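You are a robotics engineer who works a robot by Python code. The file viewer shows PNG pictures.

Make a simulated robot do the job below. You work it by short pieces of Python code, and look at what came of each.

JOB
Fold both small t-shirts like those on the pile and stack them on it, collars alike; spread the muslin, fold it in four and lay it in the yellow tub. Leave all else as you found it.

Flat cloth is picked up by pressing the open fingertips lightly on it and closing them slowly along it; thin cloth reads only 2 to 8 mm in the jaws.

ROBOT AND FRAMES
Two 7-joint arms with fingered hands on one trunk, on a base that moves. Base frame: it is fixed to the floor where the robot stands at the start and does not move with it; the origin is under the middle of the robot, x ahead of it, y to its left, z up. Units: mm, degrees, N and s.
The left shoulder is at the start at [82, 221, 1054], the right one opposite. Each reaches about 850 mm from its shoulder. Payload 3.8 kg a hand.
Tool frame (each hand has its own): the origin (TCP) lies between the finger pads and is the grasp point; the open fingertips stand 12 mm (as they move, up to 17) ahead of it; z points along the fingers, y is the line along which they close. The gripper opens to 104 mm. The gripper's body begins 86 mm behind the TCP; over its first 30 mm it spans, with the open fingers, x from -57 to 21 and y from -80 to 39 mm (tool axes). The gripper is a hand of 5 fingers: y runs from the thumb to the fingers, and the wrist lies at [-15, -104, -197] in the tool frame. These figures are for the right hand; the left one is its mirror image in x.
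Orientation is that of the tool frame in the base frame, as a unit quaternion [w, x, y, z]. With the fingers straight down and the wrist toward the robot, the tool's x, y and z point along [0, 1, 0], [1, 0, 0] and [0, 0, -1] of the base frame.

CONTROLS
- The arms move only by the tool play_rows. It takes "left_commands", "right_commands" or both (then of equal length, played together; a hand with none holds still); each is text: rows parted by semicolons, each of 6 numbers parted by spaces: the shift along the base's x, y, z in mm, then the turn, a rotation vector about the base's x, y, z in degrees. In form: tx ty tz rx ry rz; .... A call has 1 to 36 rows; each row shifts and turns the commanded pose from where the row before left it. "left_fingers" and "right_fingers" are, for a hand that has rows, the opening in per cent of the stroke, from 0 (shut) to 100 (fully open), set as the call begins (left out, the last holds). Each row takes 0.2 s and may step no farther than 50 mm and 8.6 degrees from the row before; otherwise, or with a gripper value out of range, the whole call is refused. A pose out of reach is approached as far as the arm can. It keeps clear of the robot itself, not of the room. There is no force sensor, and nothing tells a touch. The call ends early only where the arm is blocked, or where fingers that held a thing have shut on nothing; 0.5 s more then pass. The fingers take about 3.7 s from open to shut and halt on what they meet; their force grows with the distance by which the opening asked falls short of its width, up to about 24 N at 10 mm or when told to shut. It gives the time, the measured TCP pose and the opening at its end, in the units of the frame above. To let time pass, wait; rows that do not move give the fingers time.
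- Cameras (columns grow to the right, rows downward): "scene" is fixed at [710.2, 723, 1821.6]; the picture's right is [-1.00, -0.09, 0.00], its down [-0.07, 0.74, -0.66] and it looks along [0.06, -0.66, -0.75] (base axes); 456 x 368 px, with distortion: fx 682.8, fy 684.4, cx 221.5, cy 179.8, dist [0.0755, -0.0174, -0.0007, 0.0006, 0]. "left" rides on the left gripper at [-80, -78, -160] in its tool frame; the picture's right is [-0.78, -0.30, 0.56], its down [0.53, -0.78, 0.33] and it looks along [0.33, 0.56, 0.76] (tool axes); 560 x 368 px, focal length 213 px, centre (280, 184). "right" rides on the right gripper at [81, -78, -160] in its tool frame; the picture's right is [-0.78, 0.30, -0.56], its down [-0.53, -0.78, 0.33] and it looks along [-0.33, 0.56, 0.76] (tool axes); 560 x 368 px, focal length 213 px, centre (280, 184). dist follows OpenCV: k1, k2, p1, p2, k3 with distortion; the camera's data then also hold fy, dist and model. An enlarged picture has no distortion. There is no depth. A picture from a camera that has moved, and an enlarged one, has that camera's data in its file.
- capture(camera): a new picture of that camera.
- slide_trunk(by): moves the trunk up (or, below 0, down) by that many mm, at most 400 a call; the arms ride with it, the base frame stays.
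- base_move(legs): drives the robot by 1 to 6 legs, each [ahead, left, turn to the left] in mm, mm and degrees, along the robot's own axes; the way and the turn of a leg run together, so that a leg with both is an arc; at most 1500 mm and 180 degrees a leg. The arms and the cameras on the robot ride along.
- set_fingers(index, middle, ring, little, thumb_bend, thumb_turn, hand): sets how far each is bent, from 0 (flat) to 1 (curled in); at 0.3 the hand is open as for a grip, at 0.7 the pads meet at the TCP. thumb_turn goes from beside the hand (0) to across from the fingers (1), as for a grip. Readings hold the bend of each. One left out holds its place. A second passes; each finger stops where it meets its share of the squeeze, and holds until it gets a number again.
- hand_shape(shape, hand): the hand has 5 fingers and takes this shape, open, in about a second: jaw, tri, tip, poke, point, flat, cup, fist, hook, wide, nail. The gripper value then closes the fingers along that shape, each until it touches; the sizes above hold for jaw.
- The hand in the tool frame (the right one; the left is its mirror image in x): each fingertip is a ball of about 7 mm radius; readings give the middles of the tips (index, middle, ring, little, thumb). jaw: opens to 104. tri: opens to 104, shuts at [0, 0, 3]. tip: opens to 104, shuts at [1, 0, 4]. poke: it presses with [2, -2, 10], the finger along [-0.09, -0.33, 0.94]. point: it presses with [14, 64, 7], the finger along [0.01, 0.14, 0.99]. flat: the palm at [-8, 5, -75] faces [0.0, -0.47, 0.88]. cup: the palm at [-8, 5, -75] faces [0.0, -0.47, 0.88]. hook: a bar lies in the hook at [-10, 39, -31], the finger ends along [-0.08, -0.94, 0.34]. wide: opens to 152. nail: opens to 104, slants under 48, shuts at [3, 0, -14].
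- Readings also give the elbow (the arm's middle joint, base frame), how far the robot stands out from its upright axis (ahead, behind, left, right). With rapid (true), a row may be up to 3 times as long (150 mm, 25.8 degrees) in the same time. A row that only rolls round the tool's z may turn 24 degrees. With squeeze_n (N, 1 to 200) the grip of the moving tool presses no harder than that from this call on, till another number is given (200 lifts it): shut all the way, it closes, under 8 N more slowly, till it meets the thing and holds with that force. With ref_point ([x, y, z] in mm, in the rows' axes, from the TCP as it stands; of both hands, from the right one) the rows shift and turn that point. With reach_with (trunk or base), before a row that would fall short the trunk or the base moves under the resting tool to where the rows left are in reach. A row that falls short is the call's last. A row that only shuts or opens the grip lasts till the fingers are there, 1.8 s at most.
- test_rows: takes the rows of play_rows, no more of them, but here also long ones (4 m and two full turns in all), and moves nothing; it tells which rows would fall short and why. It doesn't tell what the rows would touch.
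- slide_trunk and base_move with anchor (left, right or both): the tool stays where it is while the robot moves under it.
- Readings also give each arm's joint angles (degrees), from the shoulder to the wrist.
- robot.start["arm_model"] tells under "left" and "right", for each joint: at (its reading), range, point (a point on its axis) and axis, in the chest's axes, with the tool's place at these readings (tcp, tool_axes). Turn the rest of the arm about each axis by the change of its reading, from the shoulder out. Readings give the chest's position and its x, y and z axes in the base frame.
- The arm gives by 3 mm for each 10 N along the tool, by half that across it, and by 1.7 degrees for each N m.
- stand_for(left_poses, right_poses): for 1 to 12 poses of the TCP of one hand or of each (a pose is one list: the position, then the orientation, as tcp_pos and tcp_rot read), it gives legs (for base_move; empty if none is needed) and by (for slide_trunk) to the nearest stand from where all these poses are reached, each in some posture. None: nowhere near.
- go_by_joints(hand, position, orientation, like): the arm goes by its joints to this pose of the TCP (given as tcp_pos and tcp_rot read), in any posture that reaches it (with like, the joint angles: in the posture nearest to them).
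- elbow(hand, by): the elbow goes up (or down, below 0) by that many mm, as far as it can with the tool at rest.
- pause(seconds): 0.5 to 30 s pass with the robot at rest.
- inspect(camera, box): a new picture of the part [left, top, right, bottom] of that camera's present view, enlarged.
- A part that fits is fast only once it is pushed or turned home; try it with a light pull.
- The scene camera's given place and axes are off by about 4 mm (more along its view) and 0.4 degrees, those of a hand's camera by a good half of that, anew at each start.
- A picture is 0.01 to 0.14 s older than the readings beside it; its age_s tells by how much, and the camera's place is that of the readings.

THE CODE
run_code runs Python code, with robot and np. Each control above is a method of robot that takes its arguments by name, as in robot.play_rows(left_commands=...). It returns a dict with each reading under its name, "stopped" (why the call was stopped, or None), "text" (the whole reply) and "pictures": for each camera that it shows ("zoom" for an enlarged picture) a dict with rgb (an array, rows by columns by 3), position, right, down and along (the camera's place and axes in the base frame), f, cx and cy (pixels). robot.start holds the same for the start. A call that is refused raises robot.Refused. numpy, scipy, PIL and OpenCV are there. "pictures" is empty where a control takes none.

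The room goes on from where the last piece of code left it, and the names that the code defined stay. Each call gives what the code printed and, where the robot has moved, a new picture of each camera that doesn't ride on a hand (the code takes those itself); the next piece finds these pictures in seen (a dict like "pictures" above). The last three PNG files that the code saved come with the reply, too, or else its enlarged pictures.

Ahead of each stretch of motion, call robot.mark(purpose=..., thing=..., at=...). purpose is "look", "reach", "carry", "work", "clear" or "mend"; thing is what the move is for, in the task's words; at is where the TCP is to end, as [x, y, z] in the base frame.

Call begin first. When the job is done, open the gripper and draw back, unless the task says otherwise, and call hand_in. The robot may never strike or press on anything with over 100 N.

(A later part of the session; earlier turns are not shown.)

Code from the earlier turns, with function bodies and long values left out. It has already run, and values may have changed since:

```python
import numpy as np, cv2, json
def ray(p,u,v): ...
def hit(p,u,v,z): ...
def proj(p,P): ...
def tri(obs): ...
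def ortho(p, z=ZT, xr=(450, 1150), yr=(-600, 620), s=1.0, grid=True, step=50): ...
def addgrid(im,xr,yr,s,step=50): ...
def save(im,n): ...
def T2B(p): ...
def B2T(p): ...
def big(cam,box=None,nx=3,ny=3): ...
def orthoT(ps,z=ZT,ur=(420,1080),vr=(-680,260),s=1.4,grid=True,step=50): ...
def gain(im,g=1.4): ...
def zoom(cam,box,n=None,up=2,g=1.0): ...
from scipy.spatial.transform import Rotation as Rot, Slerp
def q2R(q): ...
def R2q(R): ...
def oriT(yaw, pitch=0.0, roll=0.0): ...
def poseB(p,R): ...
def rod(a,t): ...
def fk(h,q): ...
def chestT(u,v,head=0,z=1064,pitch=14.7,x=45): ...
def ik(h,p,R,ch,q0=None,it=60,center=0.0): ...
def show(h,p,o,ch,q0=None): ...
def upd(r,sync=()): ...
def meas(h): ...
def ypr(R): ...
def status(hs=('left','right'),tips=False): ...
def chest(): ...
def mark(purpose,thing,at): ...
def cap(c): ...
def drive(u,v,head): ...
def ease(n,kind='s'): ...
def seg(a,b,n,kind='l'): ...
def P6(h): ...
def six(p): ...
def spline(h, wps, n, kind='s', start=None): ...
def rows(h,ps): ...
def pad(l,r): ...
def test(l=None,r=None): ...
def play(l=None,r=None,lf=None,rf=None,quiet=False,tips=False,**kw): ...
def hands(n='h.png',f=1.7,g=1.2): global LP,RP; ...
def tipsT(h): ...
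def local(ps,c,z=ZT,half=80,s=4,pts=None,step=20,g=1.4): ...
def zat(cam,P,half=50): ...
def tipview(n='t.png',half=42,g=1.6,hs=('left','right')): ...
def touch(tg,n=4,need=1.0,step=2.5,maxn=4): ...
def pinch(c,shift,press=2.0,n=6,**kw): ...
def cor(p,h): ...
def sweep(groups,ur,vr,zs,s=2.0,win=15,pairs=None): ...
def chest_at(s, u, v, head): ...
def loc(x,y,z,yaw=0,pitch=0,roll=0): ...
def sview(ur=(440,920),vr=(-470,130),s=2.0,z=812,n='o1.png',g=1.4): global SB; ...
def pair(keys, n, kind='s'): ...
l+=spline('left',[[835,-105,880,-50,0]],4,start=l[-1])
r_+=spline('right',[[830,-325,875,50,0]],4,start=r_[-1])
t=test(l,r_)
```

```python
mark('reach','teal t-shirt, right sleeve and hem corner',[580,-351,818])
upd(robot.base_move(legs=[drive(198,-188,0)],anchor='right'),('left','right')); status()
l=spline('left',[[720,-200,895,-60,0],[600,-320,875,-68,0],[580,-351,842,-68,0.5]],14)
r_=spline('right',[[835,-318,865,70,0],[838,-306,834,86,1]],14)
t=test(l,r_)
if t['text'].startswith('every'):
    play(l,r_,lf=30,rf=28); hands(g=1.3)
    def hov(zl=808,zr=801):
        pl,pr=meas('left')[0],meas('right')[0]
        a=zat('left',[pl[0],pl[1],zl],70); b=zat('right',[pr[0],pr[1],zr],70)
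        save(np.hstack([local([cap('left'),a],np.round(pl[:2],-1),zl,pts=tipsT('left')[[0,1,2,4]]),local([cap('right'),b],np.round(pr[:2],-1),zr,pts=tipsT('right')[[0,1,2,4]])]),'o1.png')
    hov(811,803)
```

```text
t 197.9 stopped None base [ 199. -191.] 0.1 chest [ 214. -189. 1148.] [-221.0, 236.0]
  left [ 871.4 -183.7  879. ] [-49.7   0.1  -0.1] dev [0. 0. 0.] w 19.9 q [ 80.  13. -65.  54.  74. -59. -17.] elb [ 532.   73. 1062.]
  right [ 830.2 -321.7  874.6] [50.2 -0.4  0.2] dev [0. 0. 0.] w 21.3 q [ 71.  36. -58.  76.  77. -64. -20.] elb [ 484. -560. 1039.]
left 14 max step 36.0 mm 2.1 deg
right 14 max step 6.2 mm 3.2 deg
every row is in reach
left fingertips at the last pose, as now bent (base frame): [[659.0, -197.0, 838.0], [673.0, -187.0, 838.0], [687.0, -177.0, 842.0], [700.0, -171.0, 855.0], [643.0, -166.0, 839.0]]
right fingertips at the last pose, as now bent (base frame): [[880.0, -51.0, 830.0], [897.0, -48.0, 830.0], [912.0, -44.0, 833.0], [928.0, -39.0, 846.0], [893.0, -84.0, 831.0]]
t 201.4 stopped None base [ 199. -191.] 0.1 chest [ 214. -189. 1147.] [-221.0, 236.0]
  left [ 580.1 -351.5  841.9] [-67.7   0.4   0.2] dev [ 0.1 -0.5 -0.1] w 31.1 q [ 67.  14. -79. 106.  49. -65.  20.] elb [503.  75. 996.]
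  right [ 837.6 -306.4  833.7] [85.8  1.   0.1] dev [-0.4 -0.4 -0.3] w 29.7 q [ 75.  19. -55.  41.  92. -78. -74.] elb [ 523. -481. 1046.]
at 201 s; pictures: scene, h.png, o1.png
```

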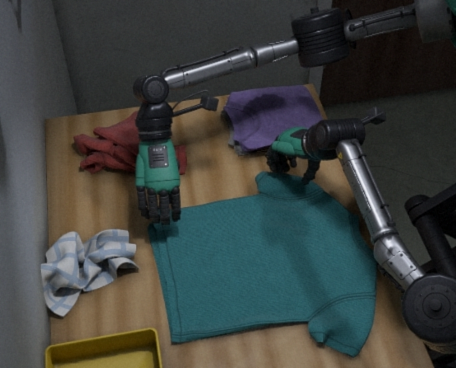

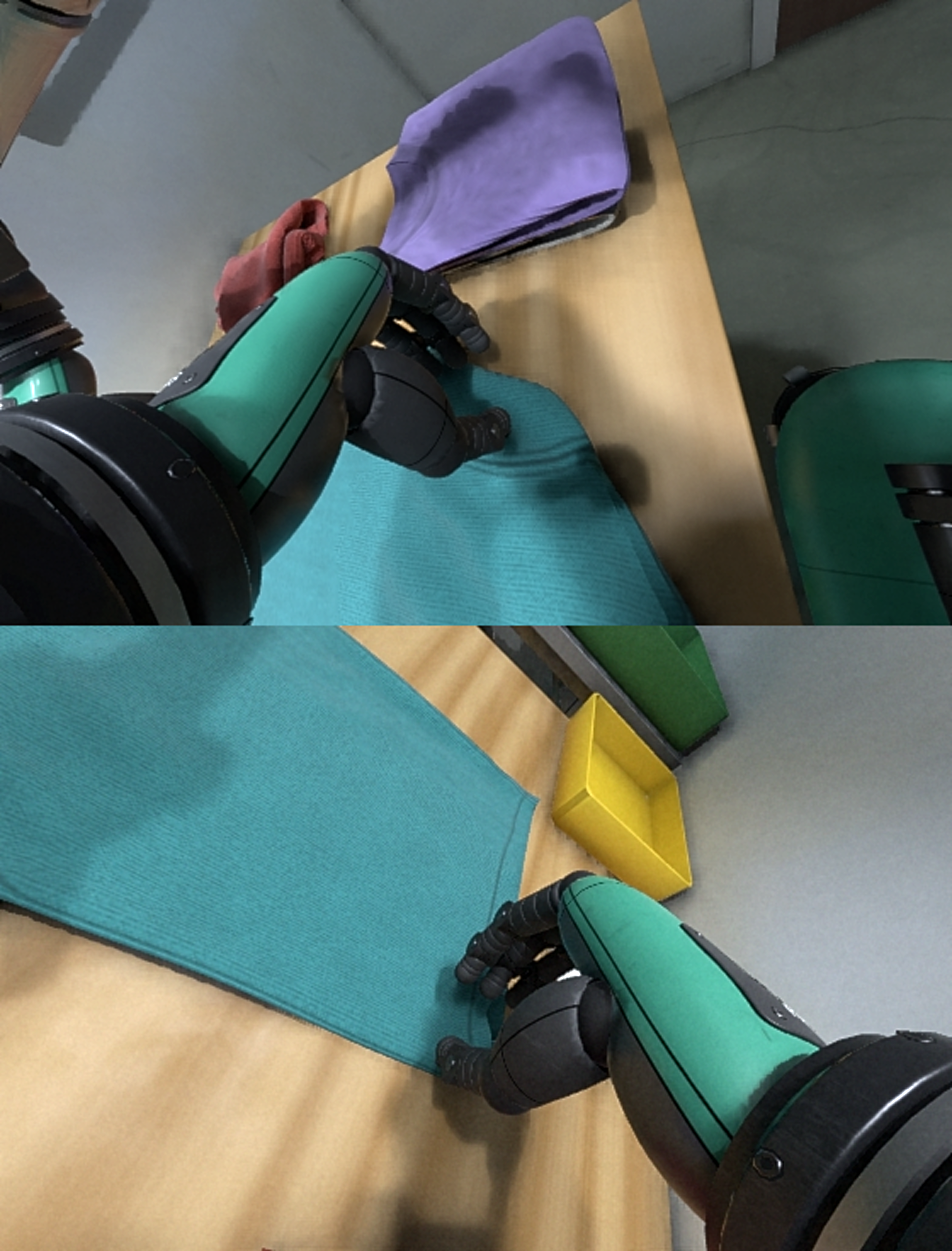

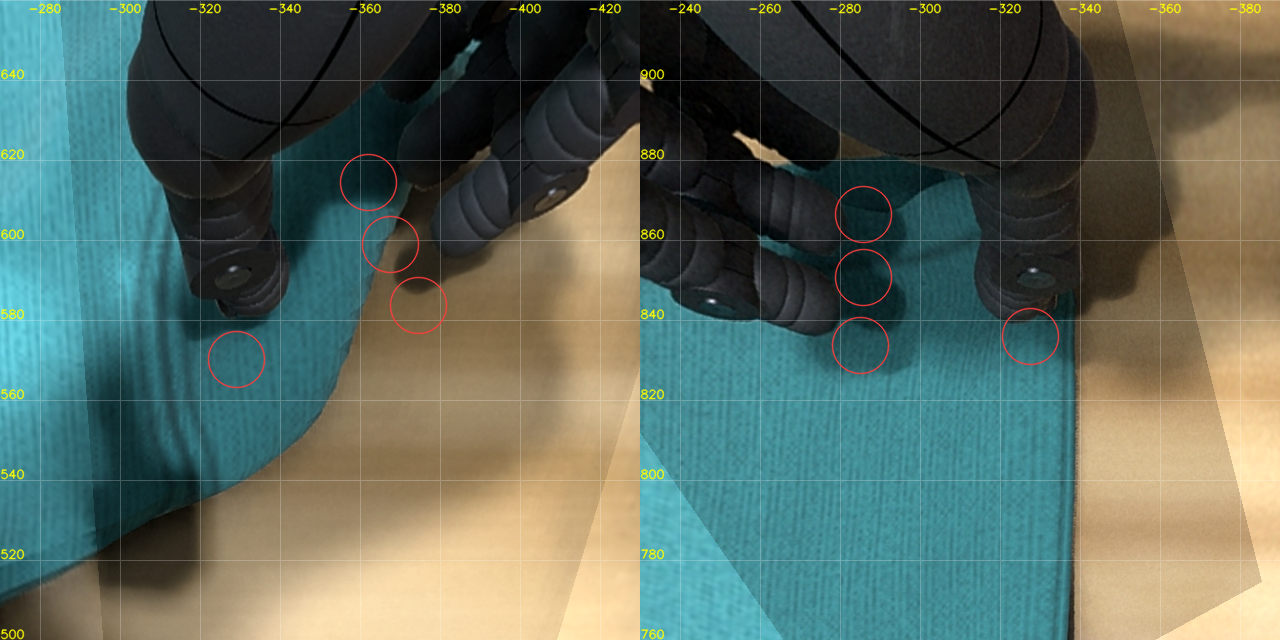

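```python
c=touch(dict(left=[582,-338,817,-68,0.5],right=[842,-311,807,86,1]))
mark('work','teal t-shirt, right side fold',[580,-243,832])
pinch(c,dict(left=[-5,12.5],right=[1,12.5]),press=2.2,squeeze_n=18); tipview(half=50)
```

```text
touch {'left': (np.float64(817.0), np.float64(2.4)), 'right': (np.float64(807.0), np.float64(0.9))} None
touch {'left': (np.float64(817.0), np.float64(2.6)), 'right': (np.float64(804.5), np.float64(3.0))} None
t 205.3 stopped None base [ 199. -191.] 0.1 chest [ 213. -189. 1147.] [-221.0, 236.0]
  left [ 576.8 -326.1  820.3] [-67.7   0.7   0.4] dev [-0.2 -0.6  2.9] w 0.0 q [ 64.  19. -80. 109.  47. -62.  19.] elb [492. 101. 986.]
    tips [[-6.2, 7.0, 4.4], [10.9, 6.1, 4.0], [27.8, 0.0, -0.2], [42.2, 2.5, -11.2], [-0.2, -8.8, 4.5]] [0.69, 0.7, 0.72, 0.71, 0.7, 1.0]
  right [ 843.2 -299.1  808.5] [85.8  1.   0. ] dev [ 0.2 -0.6  3.2] w 0.0 q [ 76.  14. -54.  32.  91. -76. -79.] elb [ 528. -456. 1046.]
    tips [[4.6, 4.3, 4.1], [-9.9, 2.0, 3.9], [-26.4, -1.1, 1.3], [-43.1, 1.5, -11.7], [-0.7, -9.1, 4.2]] [0.68, 0.71, 0.72, 0.72, 0.7, 1.0]
at 207 s; pictures: scene, t.png
```

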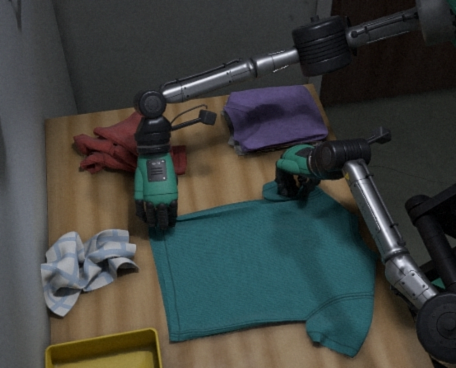

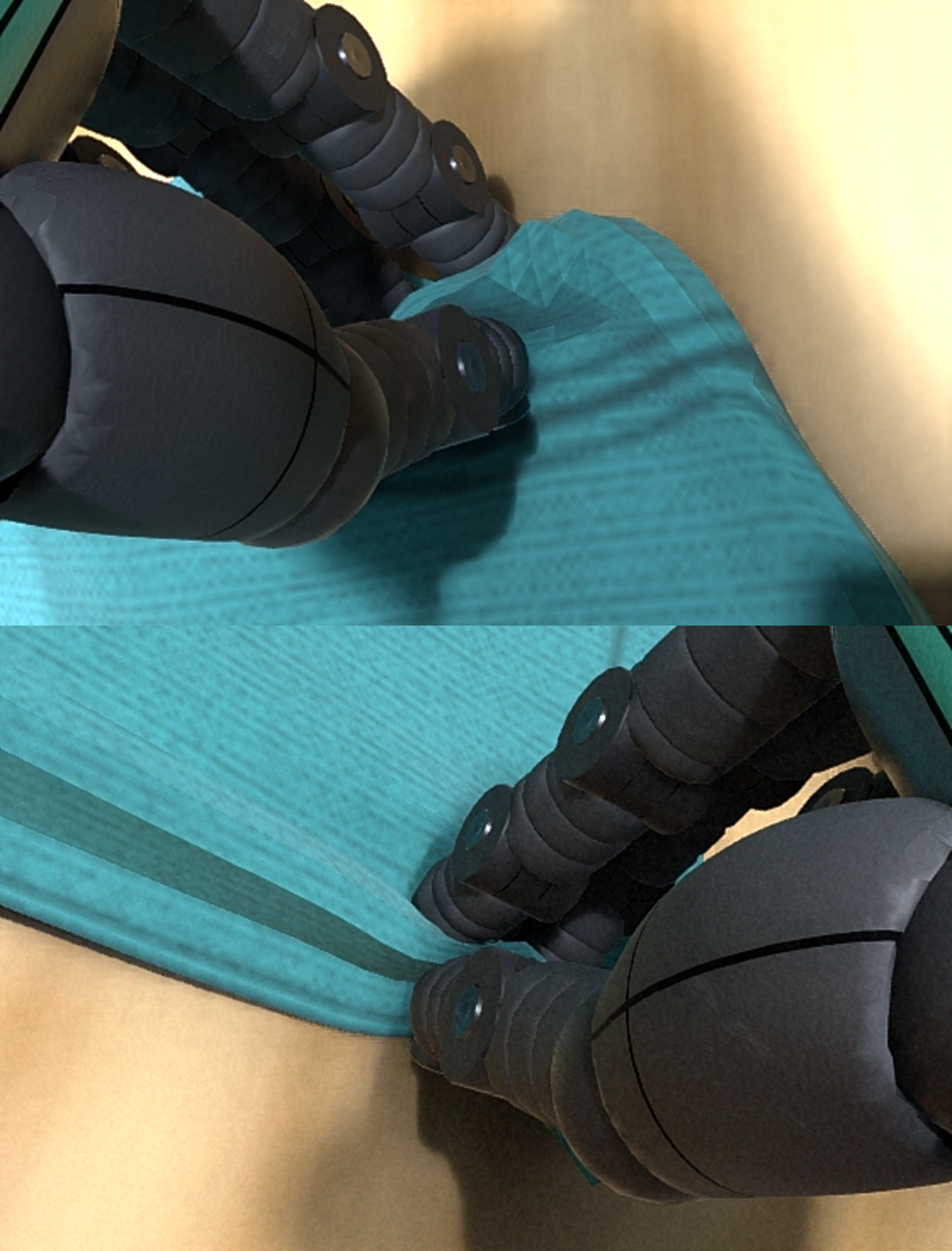

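```python
l=spline('left',[[577,-312,848,-72,4],[577,-283,864,-76,8],[577,-255,853,-80,12],[577,-238,834,-82,14]],12)
r_=spline('right',[[842,-292,822,86,-5],[841,-276,828,86,-13],[840,-256,822,86,-20]],12)
t=test(l,r_)
if t['text'].startswith('every'):
    play(l,r_); hands(g=1.3); sview(ur=(420,930))
```

```text
left 12 max step 13.5 mm 2.5 deg
right 12 max step 5.3 mm 2.2 deg
every row is in reach
left fingertips at the last pose, as now bent (base frame): [[617.0, -82.0, 831.0], [633.0, -72.0, 832.0], [645.0, -61.0, 834.0], [659.0, -54.0, 847.0], [617.0, -65.0, 828.0]]
right fingertips at the last pose, as now bent (base frame): [[873.0, -17.0, 817.0], [887.0, -15.0, 817.0], [905.0, -14.0, 821.0], [919.0, -4.0, 832.0], [881.0, -28.0, 821.0]]
t 210.4 stopped None base [ 199. -191.] 0.1 chest [ 214. -189. 1148.] [-221.0, 236.0]
  left [ 576.9 -237.5  834.4] [-82.   14.2   0.1] dev [-0.1  0.5  0.4] w 0.0 q [ 60.  44. -75. 119.  73. -42. -17.] elb [ 437.  214. 1004.]
  right [ 839.5 -256.5  821.8] [ 86.  -19.7   0.2] dev [-0.5 -0.5 -0.2] w 0.0 q [ 84.   1. -65.  24.  78. -79. -66.] elb [ 539. -385. 1079.]
at 210 s; pictures: scene, h.png, o1.png
```

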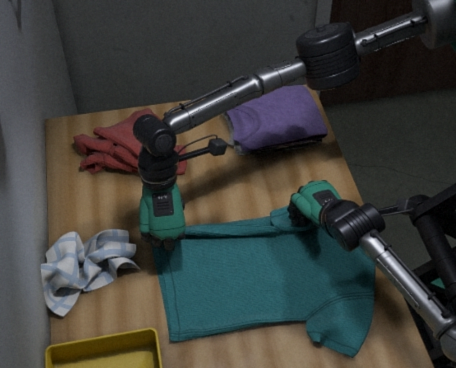

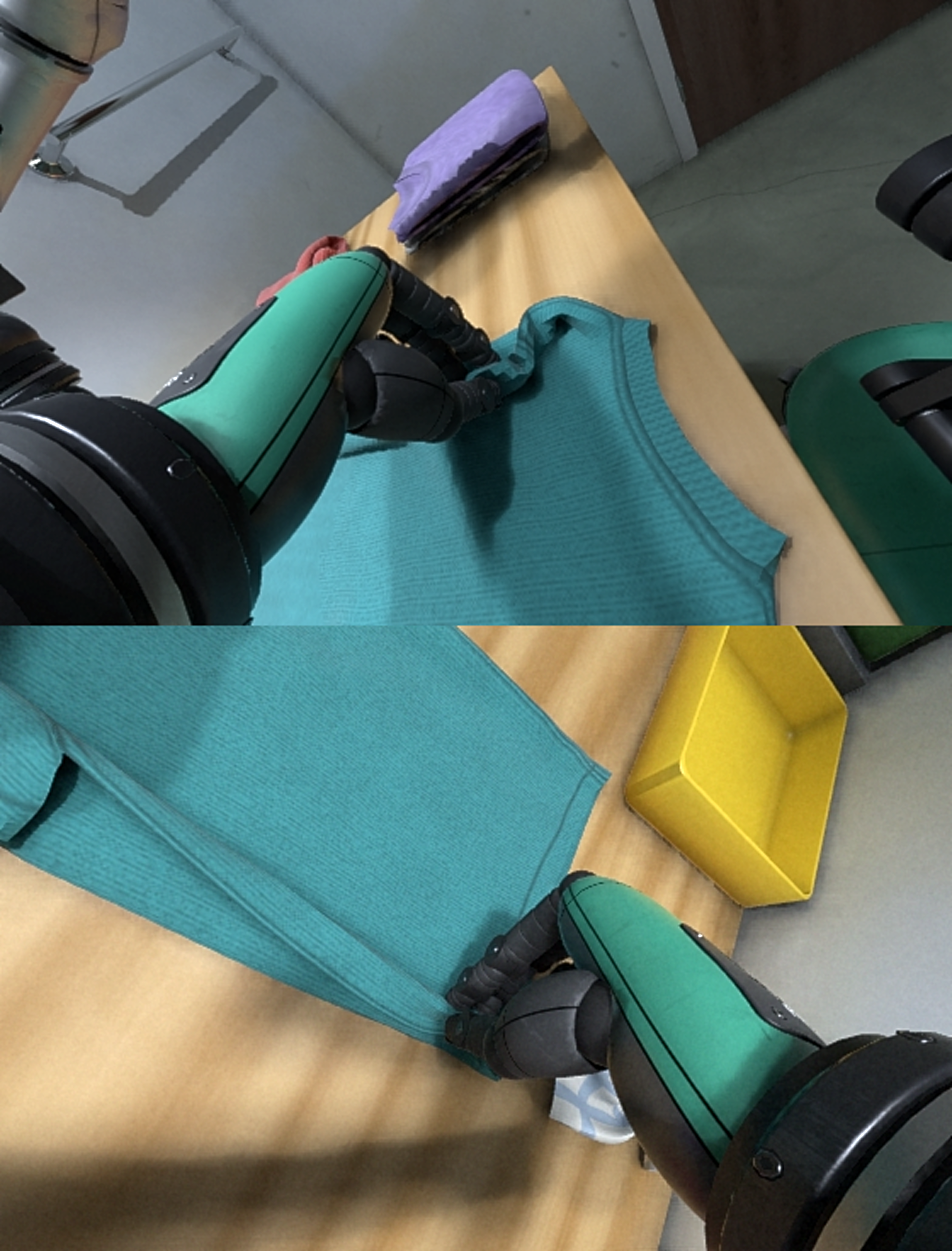

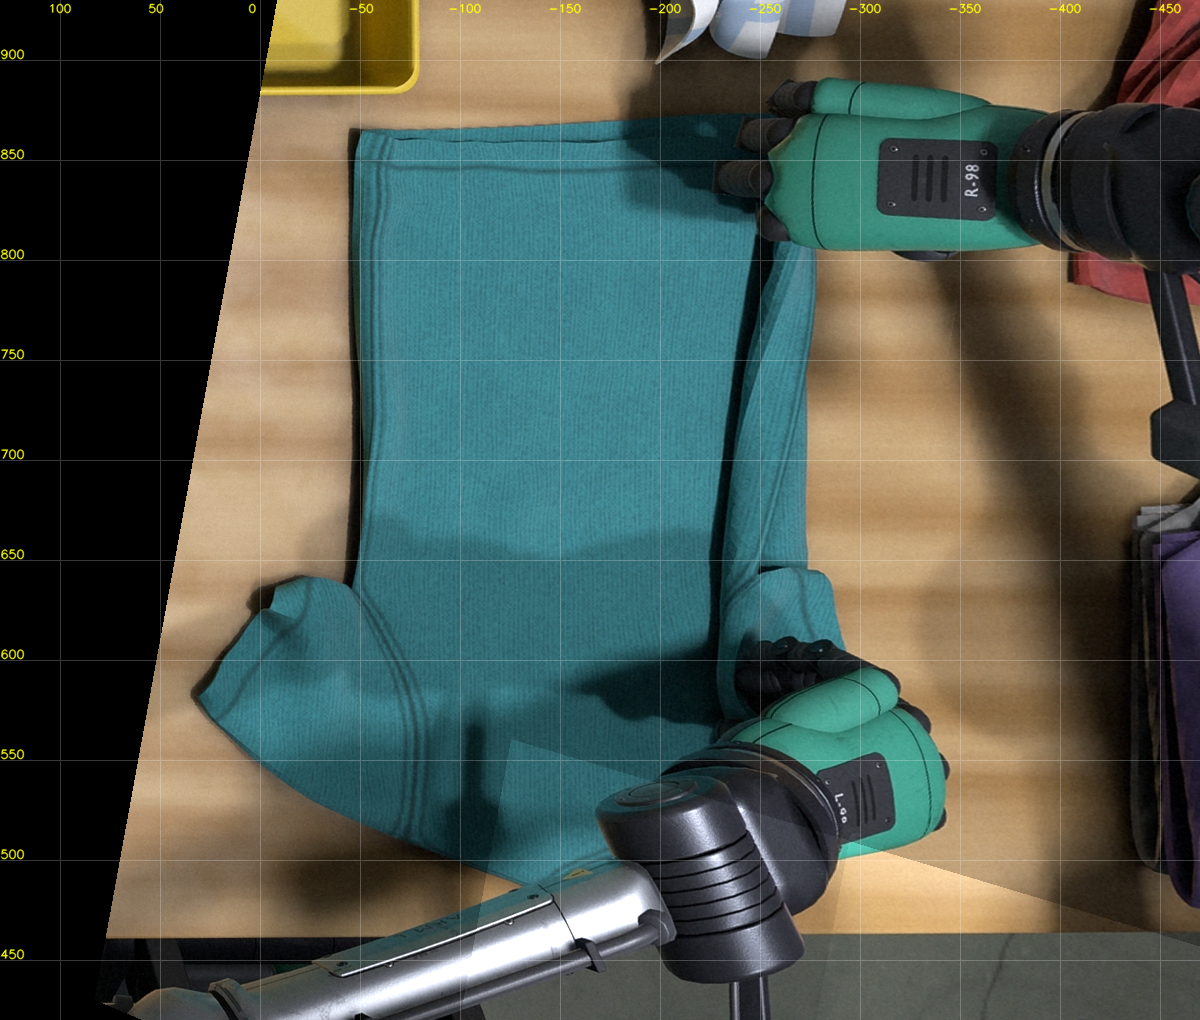

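```python
r_=spline('right',[[841,-262,817,86,4]],5); r_+=seg(r_[-1],[838,-205,815.5,84,6,0],6); r_+=spline('right',[[815,-215,865,75,0]],4,start=r_[-1])
l=[P6('left')]*3+spline('left',[[578,-240,862,-82,4],[588,-285,862,-80,-8]],10)
t=test(l,r_)
if t['text'].startswith('every'):
    mark('work','teal t-shirt, smooth the right flap',[838,-205,816])
    play(l,r_,lf=18,rf=18); hands(g=1.3); sview(ur=(420,930))
```

```text
left 15 max step 11.1 mm 2.7 deg
right 15 max step 16.5 mm 6.0 deg
every row is in reach
left fingertips at the last pose, as now bent (base frame): [[639.0, -123.0, 856.0], [656.0, -113.0, 858.0], [668.0, -102.0, 862.0], [683.0, -99.0, 874.0], [638.0, -107.0, 859.0]]
right fingertips at the last pose, as now bent (base frame): [[838.0, 18.0, 861.0], [853.0, 17.0, 861.0], [870.0, 14.0, 864.0], [885.0, 17.0, 877.0], [844.0, 5.0, 861.0]]
t 214.0 stopped None base [ 199. -191.] 0.1 chest [ 214. -189. 1148.] [-221.0, 236.0]
  left [ 587.6 -284.3  861.6] [-80.   -8.    0.1] dev [-0.4  0.7 -0.4] w 18.2 q [ 75.  21. -79. 107.  69. -69.   2.] elb [ 515.  112. 1037.]
  right [ 813.8 -215.4  865.6] [74.9 -0.1  0.2] dev [-1.2 -0.4  0.6] w 19.0 q [ 74.  20. -59.  63.  84. -69. -43.] elb [ 517. -485. 1037.]
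at 214 s; pictures: scene, h.png, o1.png
```

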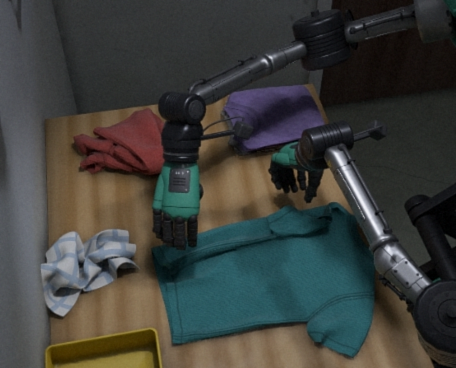

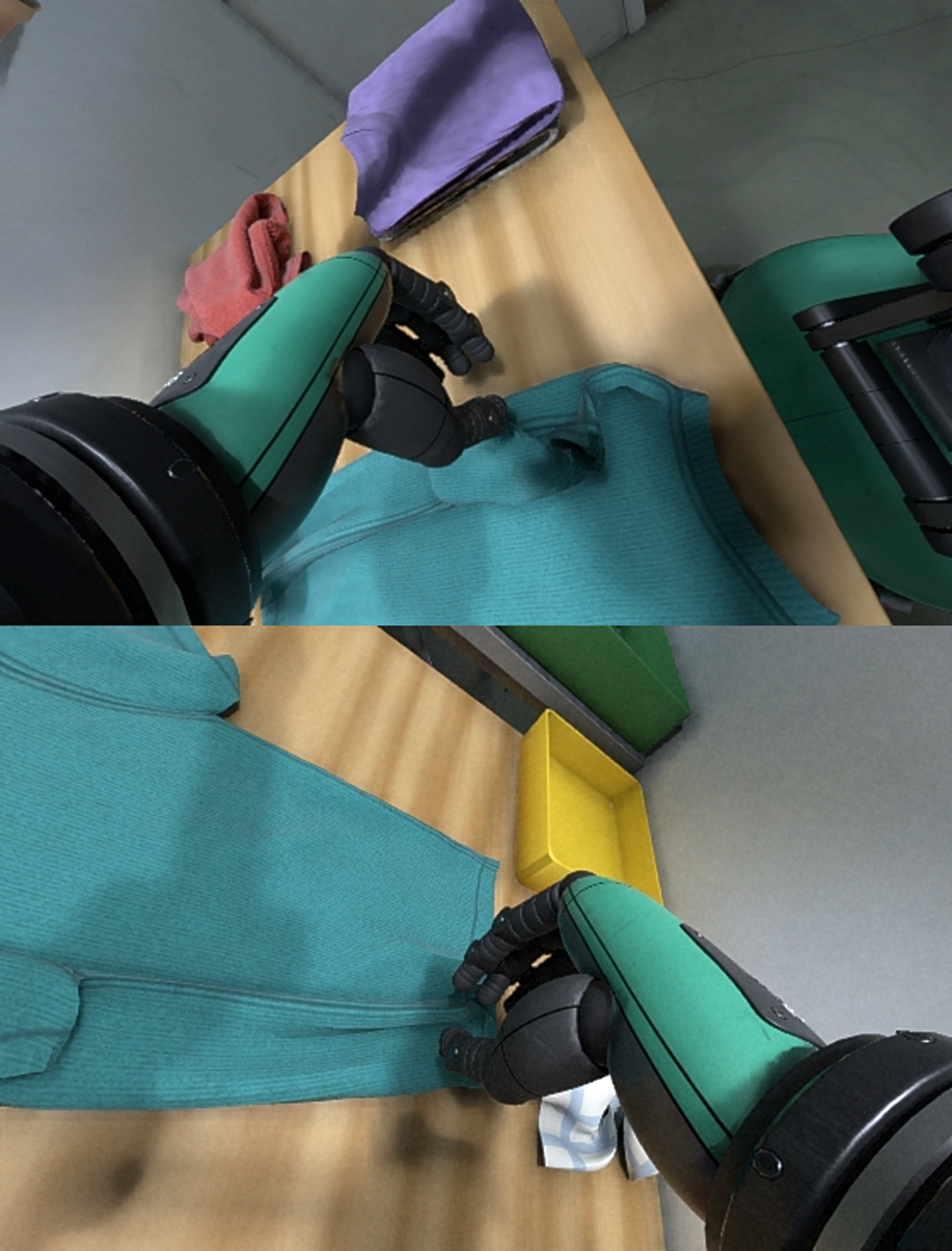

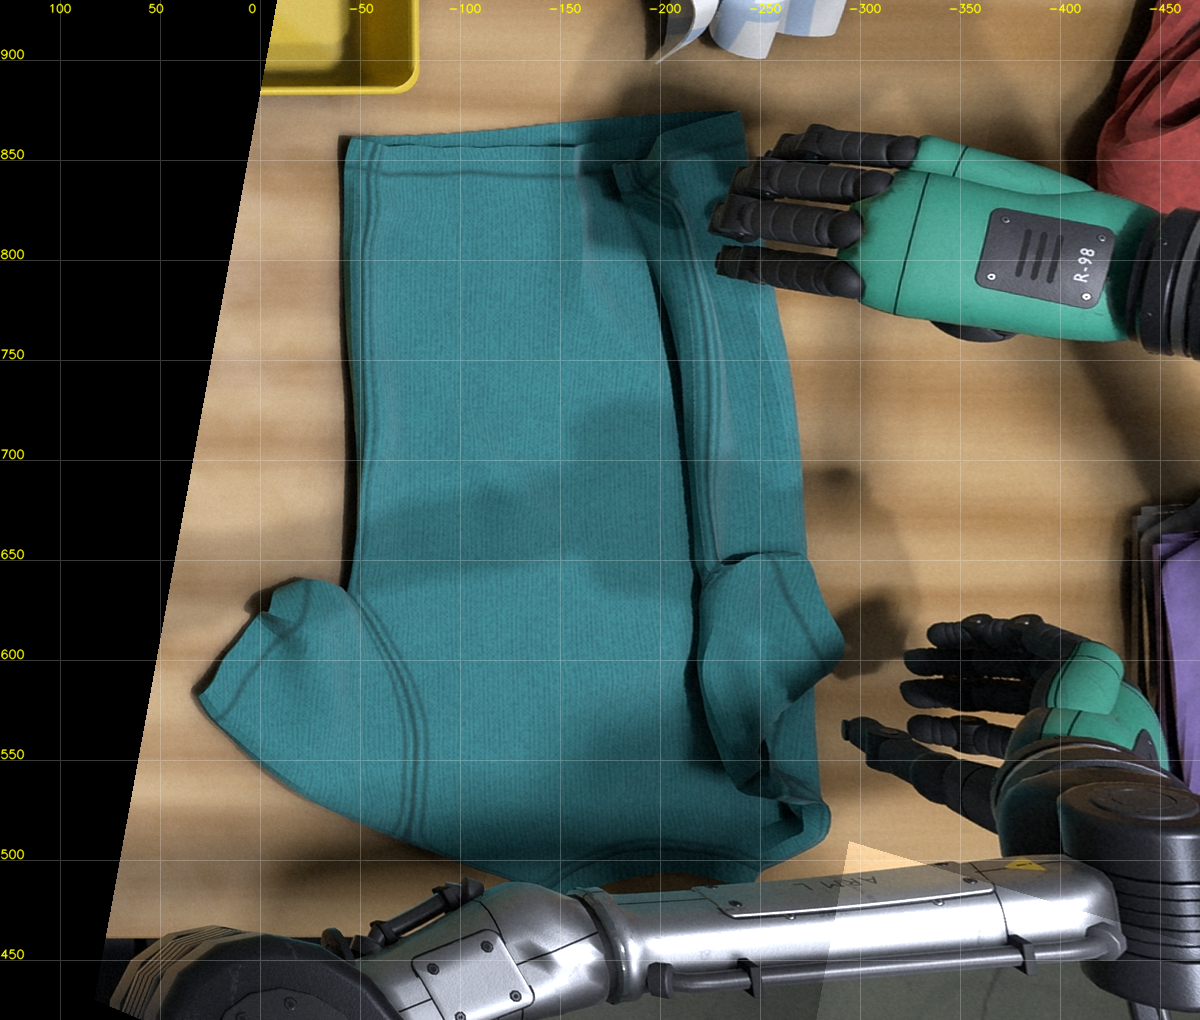

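```python
D1=zoom('left',[230,195,400,320],'z1.png',g=1.6); D2=zoom('right',[200,140,330,290],'z2.png',g=1.6); D3=zat('scene',[590,-255,820],36); save(gain(cv2.resize(D3['rgb'],None,fx=2,fy=2,interpolation=cv2.INTER_CUBIC),1.8),'z3.png')
```

```text
at 214 s; pictures: z1.png, z2.png, z3.png
```

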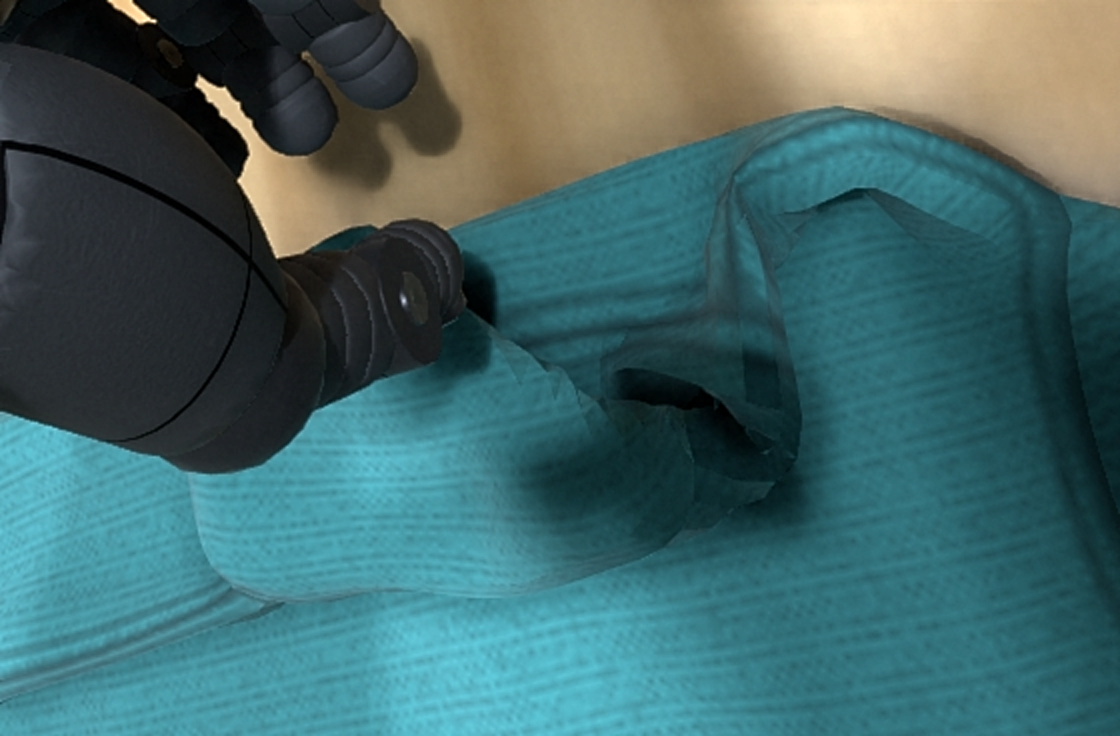

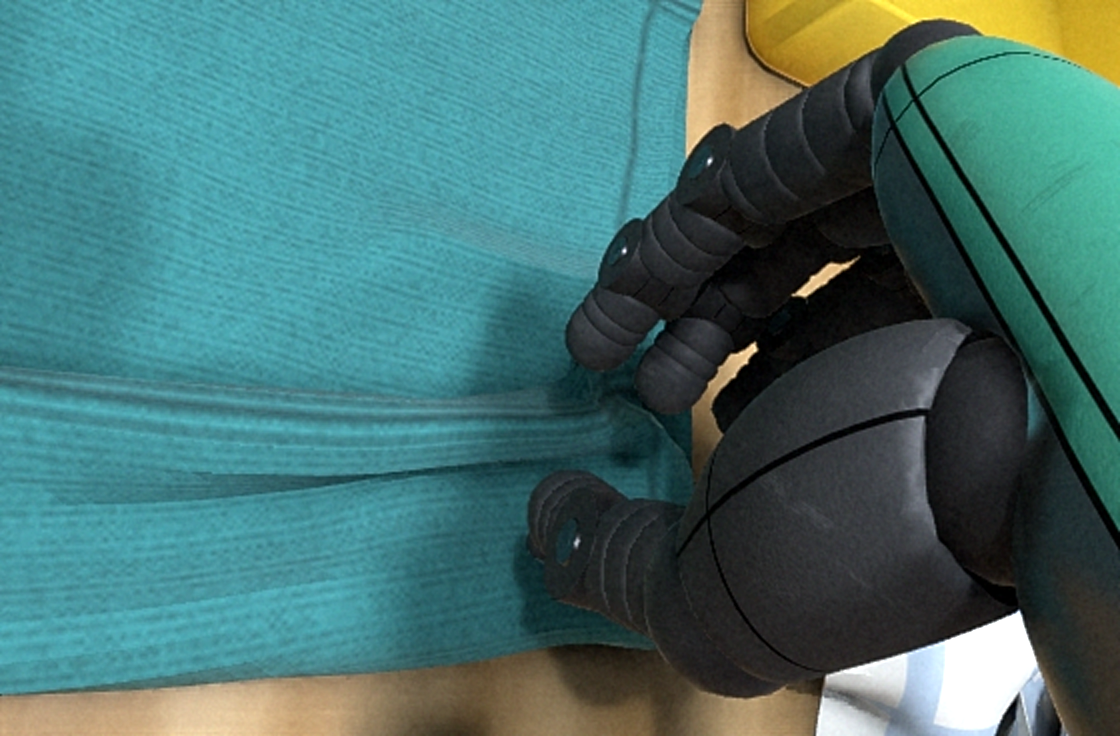

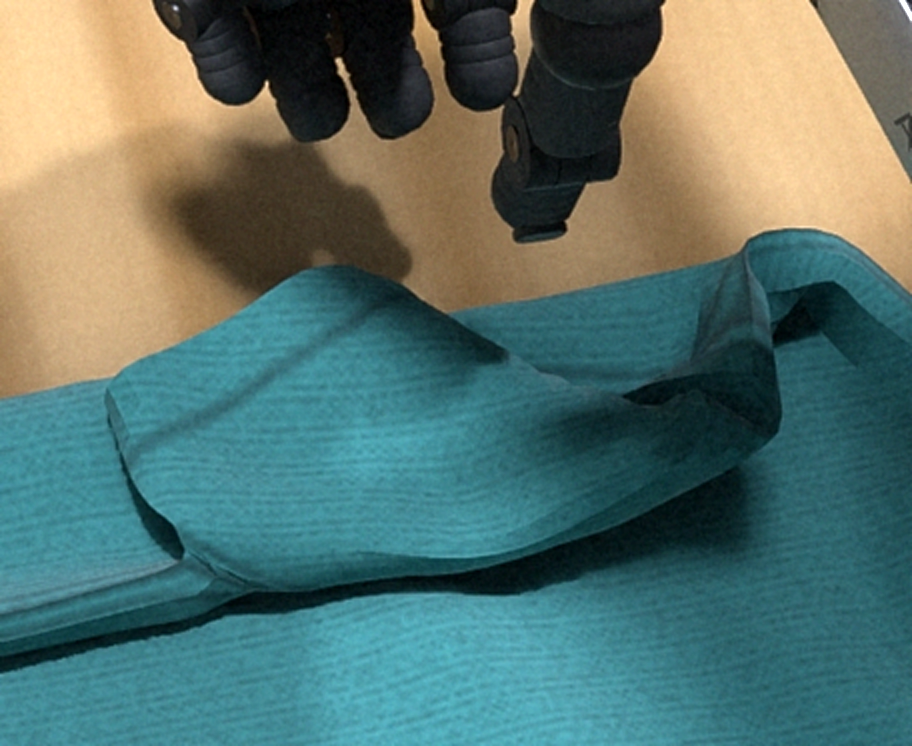

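```python
l=spline('left',[[592,-287,840,-80,-20]],4); l+=spline('left',[[586,-215,837,-82,-20],[574,-132,831,-85,-16]],11,'l',start=l[-1]); l+=spline('left',[[570,-105,870,-85,-5]],3,start=l[-1])
t=test(l,None)
if t['text'].startswith('every'):
    mark('work','teal t-shirt, smooth the right sleeve',[574,-132,831])
    play(l,None)
    r_=spline('right',[[836,-240,835,84,-8],[836,-240,815.5,84,-8]],6); r_+=seg(r_[-1],[838,-284,815.5,84,-8,0],5); r_+=spline('right',[[815,-290,865,75,0]],4,start=r_[-1])
    mark('work','teal t-shirt, straighten the right fold',[838,-284,816])
    play(None,r_); hands(g=1.3); sview(ur=(420,930))
```

```text
left 18 max step 19.4 mm 4.5 deg
every row is in reach
left fingertips at the last pose, as now bent (base frame): [[577.0, 38.0, 865.0], [593.0, 43.0, 865.0], [608.0, 48.0, 869.0], [623.0, 51.0, 881.0], [571.0, 70.0, 869.0]]
t 218.1 stopped None base [ 199. -191.] 0.1 chest [ 214. -189. 1148.] [-221.0, 236.0]
  left [ 570.3 -104.3  870.6] [-85.   -5.1   0.3] dev [0.3 0.7 0.6] w 18.2 q [ 71.  59. -73. 126.  86. -63. -23.] elb [ 411.  267. 1069.]
t 221.6 stopped None base [ 199. -191.] 0.1 chest [ 214. -189. 1148.] [-221.0, 236.0]
  right [ 814.7 -290.8  865.5] [75.1 -0.1 -0.1] dev [-0.3 -0.8  0.5] w 19.0 q [ 72.  29. -57.  65.  88. -72. -50.] elb [ 501. -527. 1038.]
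at 222 s; pictures: scene, h.png, o1.png
```

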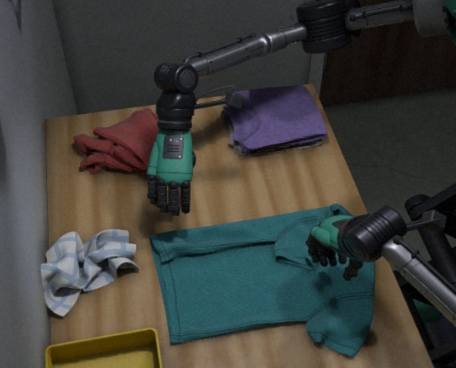

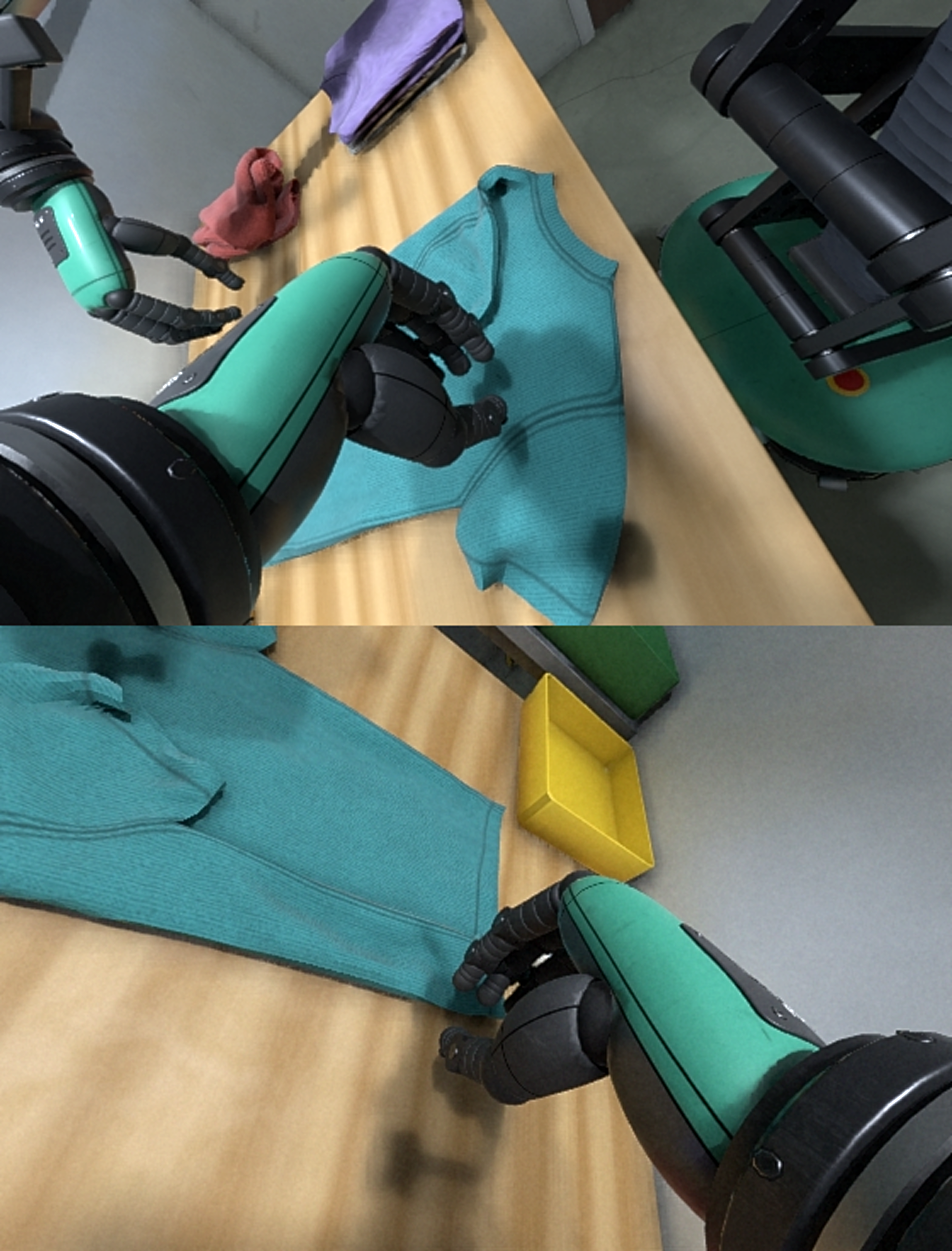

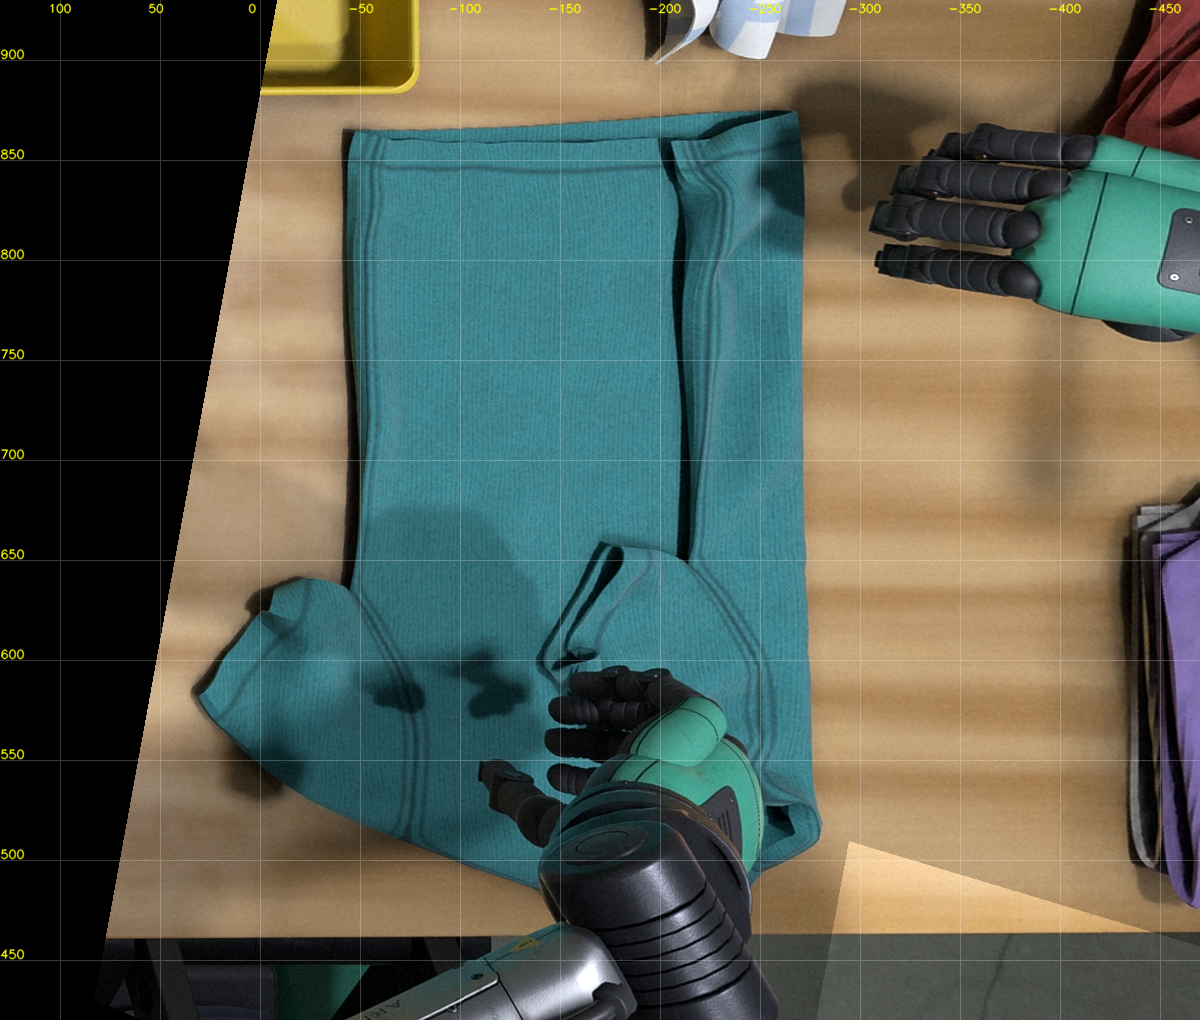

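```python
l=spline('left',[[700,-70,890,-85,0],[800,-72,872,-86,0],[824,-75,842,-86,0.5]],16)
r_=spline('right',[[680,-290,885,72,0],[600,-200,885,72,0],[590,-50,865,72,0],[590,-18,834,72,1]],18)
t=test(l,r_)
if t['text'].startswith('every'):
    mark('reach','teal t-shirt, left sleeve and hem corner',[590,-18,809])
    play(l,r_,lf=28,rf=30); hands(g=1.3); hov(810,803)
```

```text
left 18 max step 22.6 mm 0.8 deg
right 18 max step 36.9 mm 0.6 deg
every row is in reach
left fingertips at the last pose, as now bent (base frame): [[813.0, 135.0, 838.0], [829.0, 140.0, 838.0], [844.0, 145.0, 842.0], [859.0, 149.0, 854.0], [807.0, 168.0, 839.0]]
right fingertips at the last pose, as now bent (base frame): [[567.0, 159.0, 831.0], [584.0, 158.0, 831.0], [601.0, 158.0, 835.0], [616.0, 160.0, 847.0], [572.0, 125.0, 831.0]]
t 225.7 stopped None base [ 199. -191.] 0.1 chest [ 214. -189. 1148.] [-221.0, 236.0]
  left [823.6 -74.8 841.8] [-86.2   0.2   0.2] dev [-0.4  0.2 -0.2] w 27.7 q [ 79.  24. -68.  50. 102. -73. -70.] elb [ 517.  129. 1059.]
  right [589.6 -18.4 834.8] [72.2  0.9  0.4] dev [-0.4 -0.4  0.8] w 30.0 q [ 62.  12. -74. 101.  50. -65.   9.] elb [ 494. -441.  977.]
at 226 s; pictures: scene, h.png, o1.png
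```

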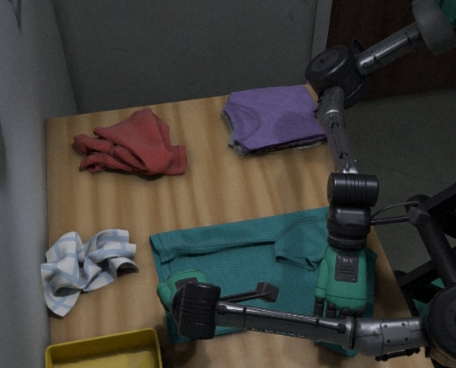

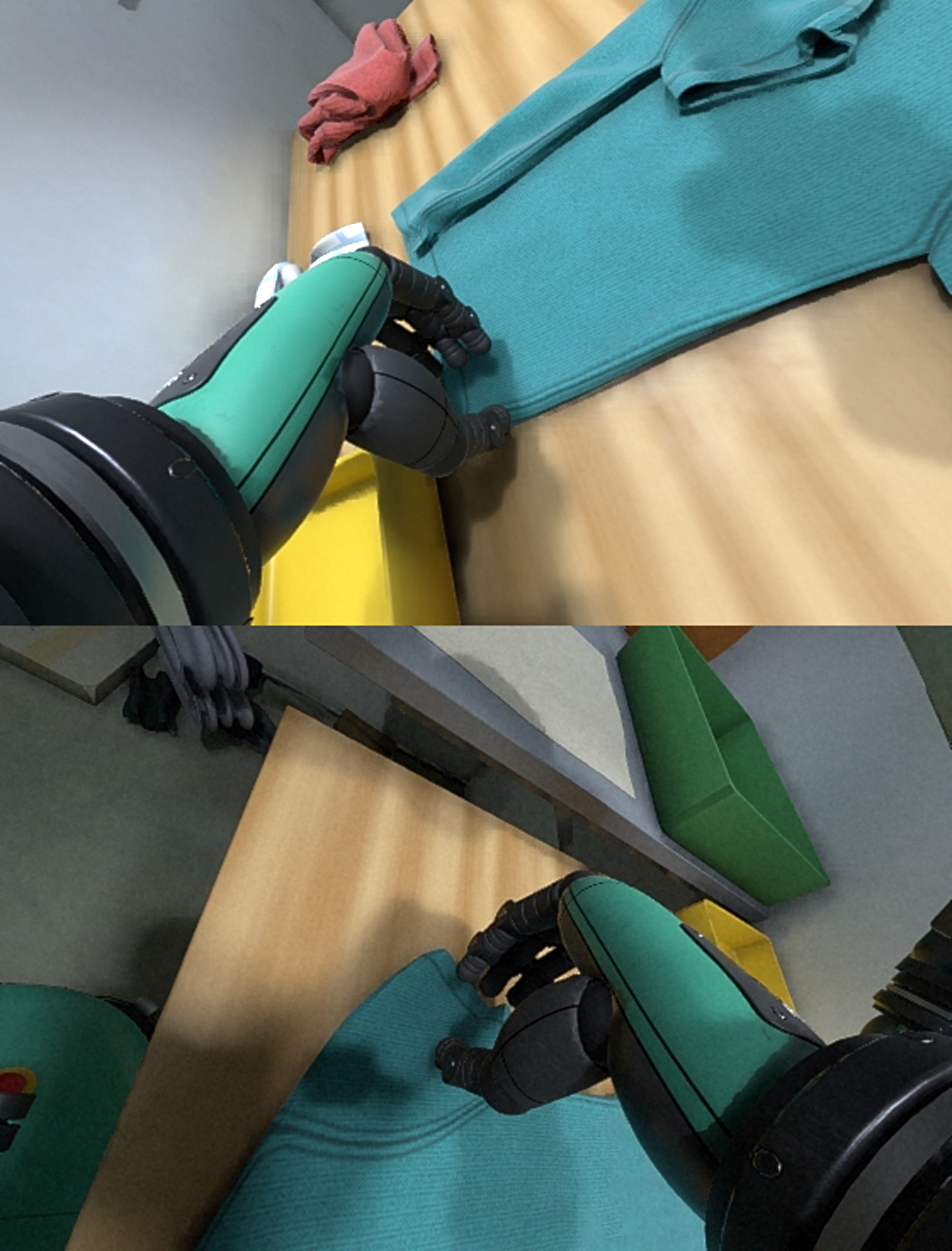

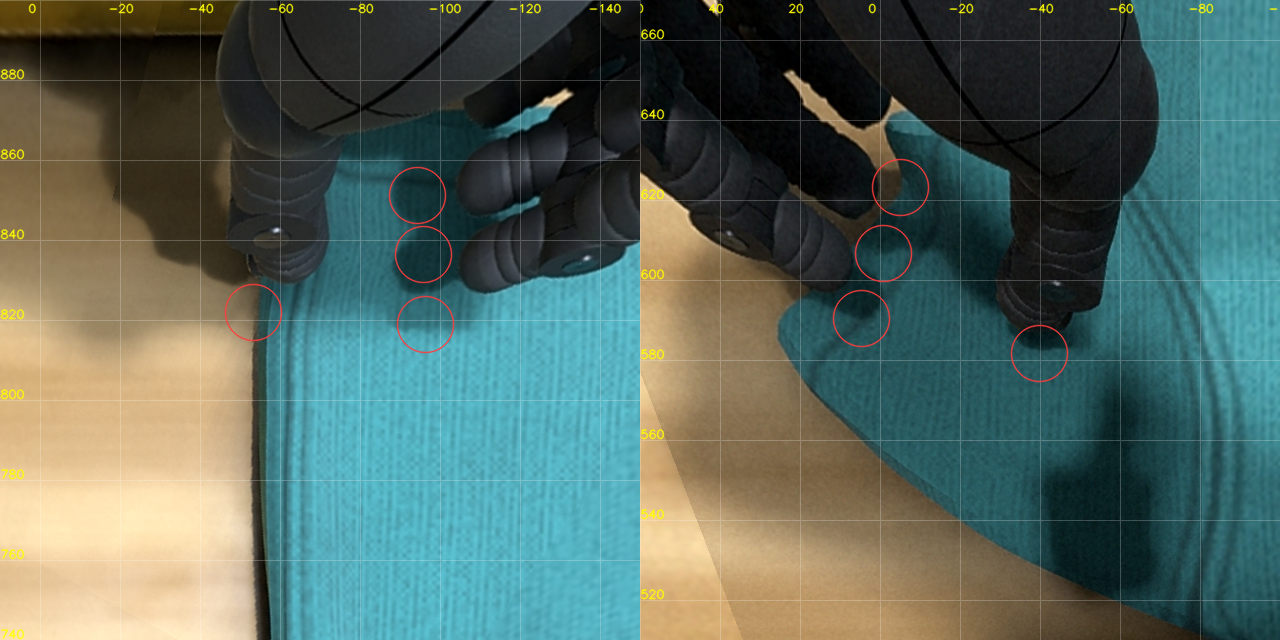

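```python
c=touch(dict(left=[830,-81,815.5,-86,0.5],right=[584,-17,807,72,1]))
mark('work','teal t-shirt, left side fold',[578,-192,826])
pinch(c,dict(left=[1,-12.5],right=[-4,-12.5]),press=2.0,squeeze_n=18); tipview(half=50)
r_=spline('right',[[580,-45,846,75,3],[580,-80,872,78,7],[579,-116,877,80,10],[578,-160,860,82,13],[578,-192,828,84,14]],14)
l=spline('left',[[831,-100,831,-86,-5],[831,-118,838,-86,-13],[831,-141,831,-86,-20]],14)
t=test(l,r_)
```

```text
touch {'left': (np.float64(815.5), np.float64(2.9)), 'right': (np.float64(807.0), np.float64(1.1))} None
t 229.6 stopped None base [ 199. -191.] 0.1 chest [ 213. -189. 1148.] [-221.0, 236.0]
  left [830.7 -93.4 819. ] [-86.1   0.4   0.3] dev [-0.3  0.1  2.6] w 0.0 q [ 78.  19. -68.  42. 101. -72. -73.] elb [ 523.  100. 1053.]
    tips [[-5.2, 4.0, 4.8], [11.0, 4.2, 4.0], [28.1, -0.2, 1.2], [43.4, 2.1, -12.2], [0.9, -10.2, 3.6]] [0.68, 0.71, 0.72, 0.72, 0.7, 1.0]
  right [580.2 -30.  808. ] [72.2  1.   0.2] dev [ 0.2 -0.5  1.9] w 0.0 q [ 59.  15. -76. 103.  48. -62.   9.] elb [ 483. -455.  965.]
    tips [[5.6, 3.6, 3.8], [-10.7, 1.4, 3.9], [-28.5, 0.0, -0.2], [-43.4, 1.9, -11.9], [-0.9, -10.0, 3.3]] [0.7, 0.71, 0.72, 0.72, 0.69, 1.0]
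left 14 max step 5.1 mm 1.8 deg
right 14 max step 19.2 mm 2.2 deg
every row is in reach
left fingertips at the last pose, as now bent (base frame): [[835.0, 87.0, 826.0], [849.0, 92.0, 826.0], [863.0, 100.0, 831.0], [880.0, 99.0, 842.0], [835.0, 101.0, 831.0]]
right fingertips at the last pose, as now bent (base frame): [[605.0, -24.0, 826.0], [618.0, -23.0, 824.0], [636.0, -24.0, 828.0], [651.0, -22.0, 841.0], [612.0, -37.0, 823.0]]
at 230 s; pictures: scene, t.png
```

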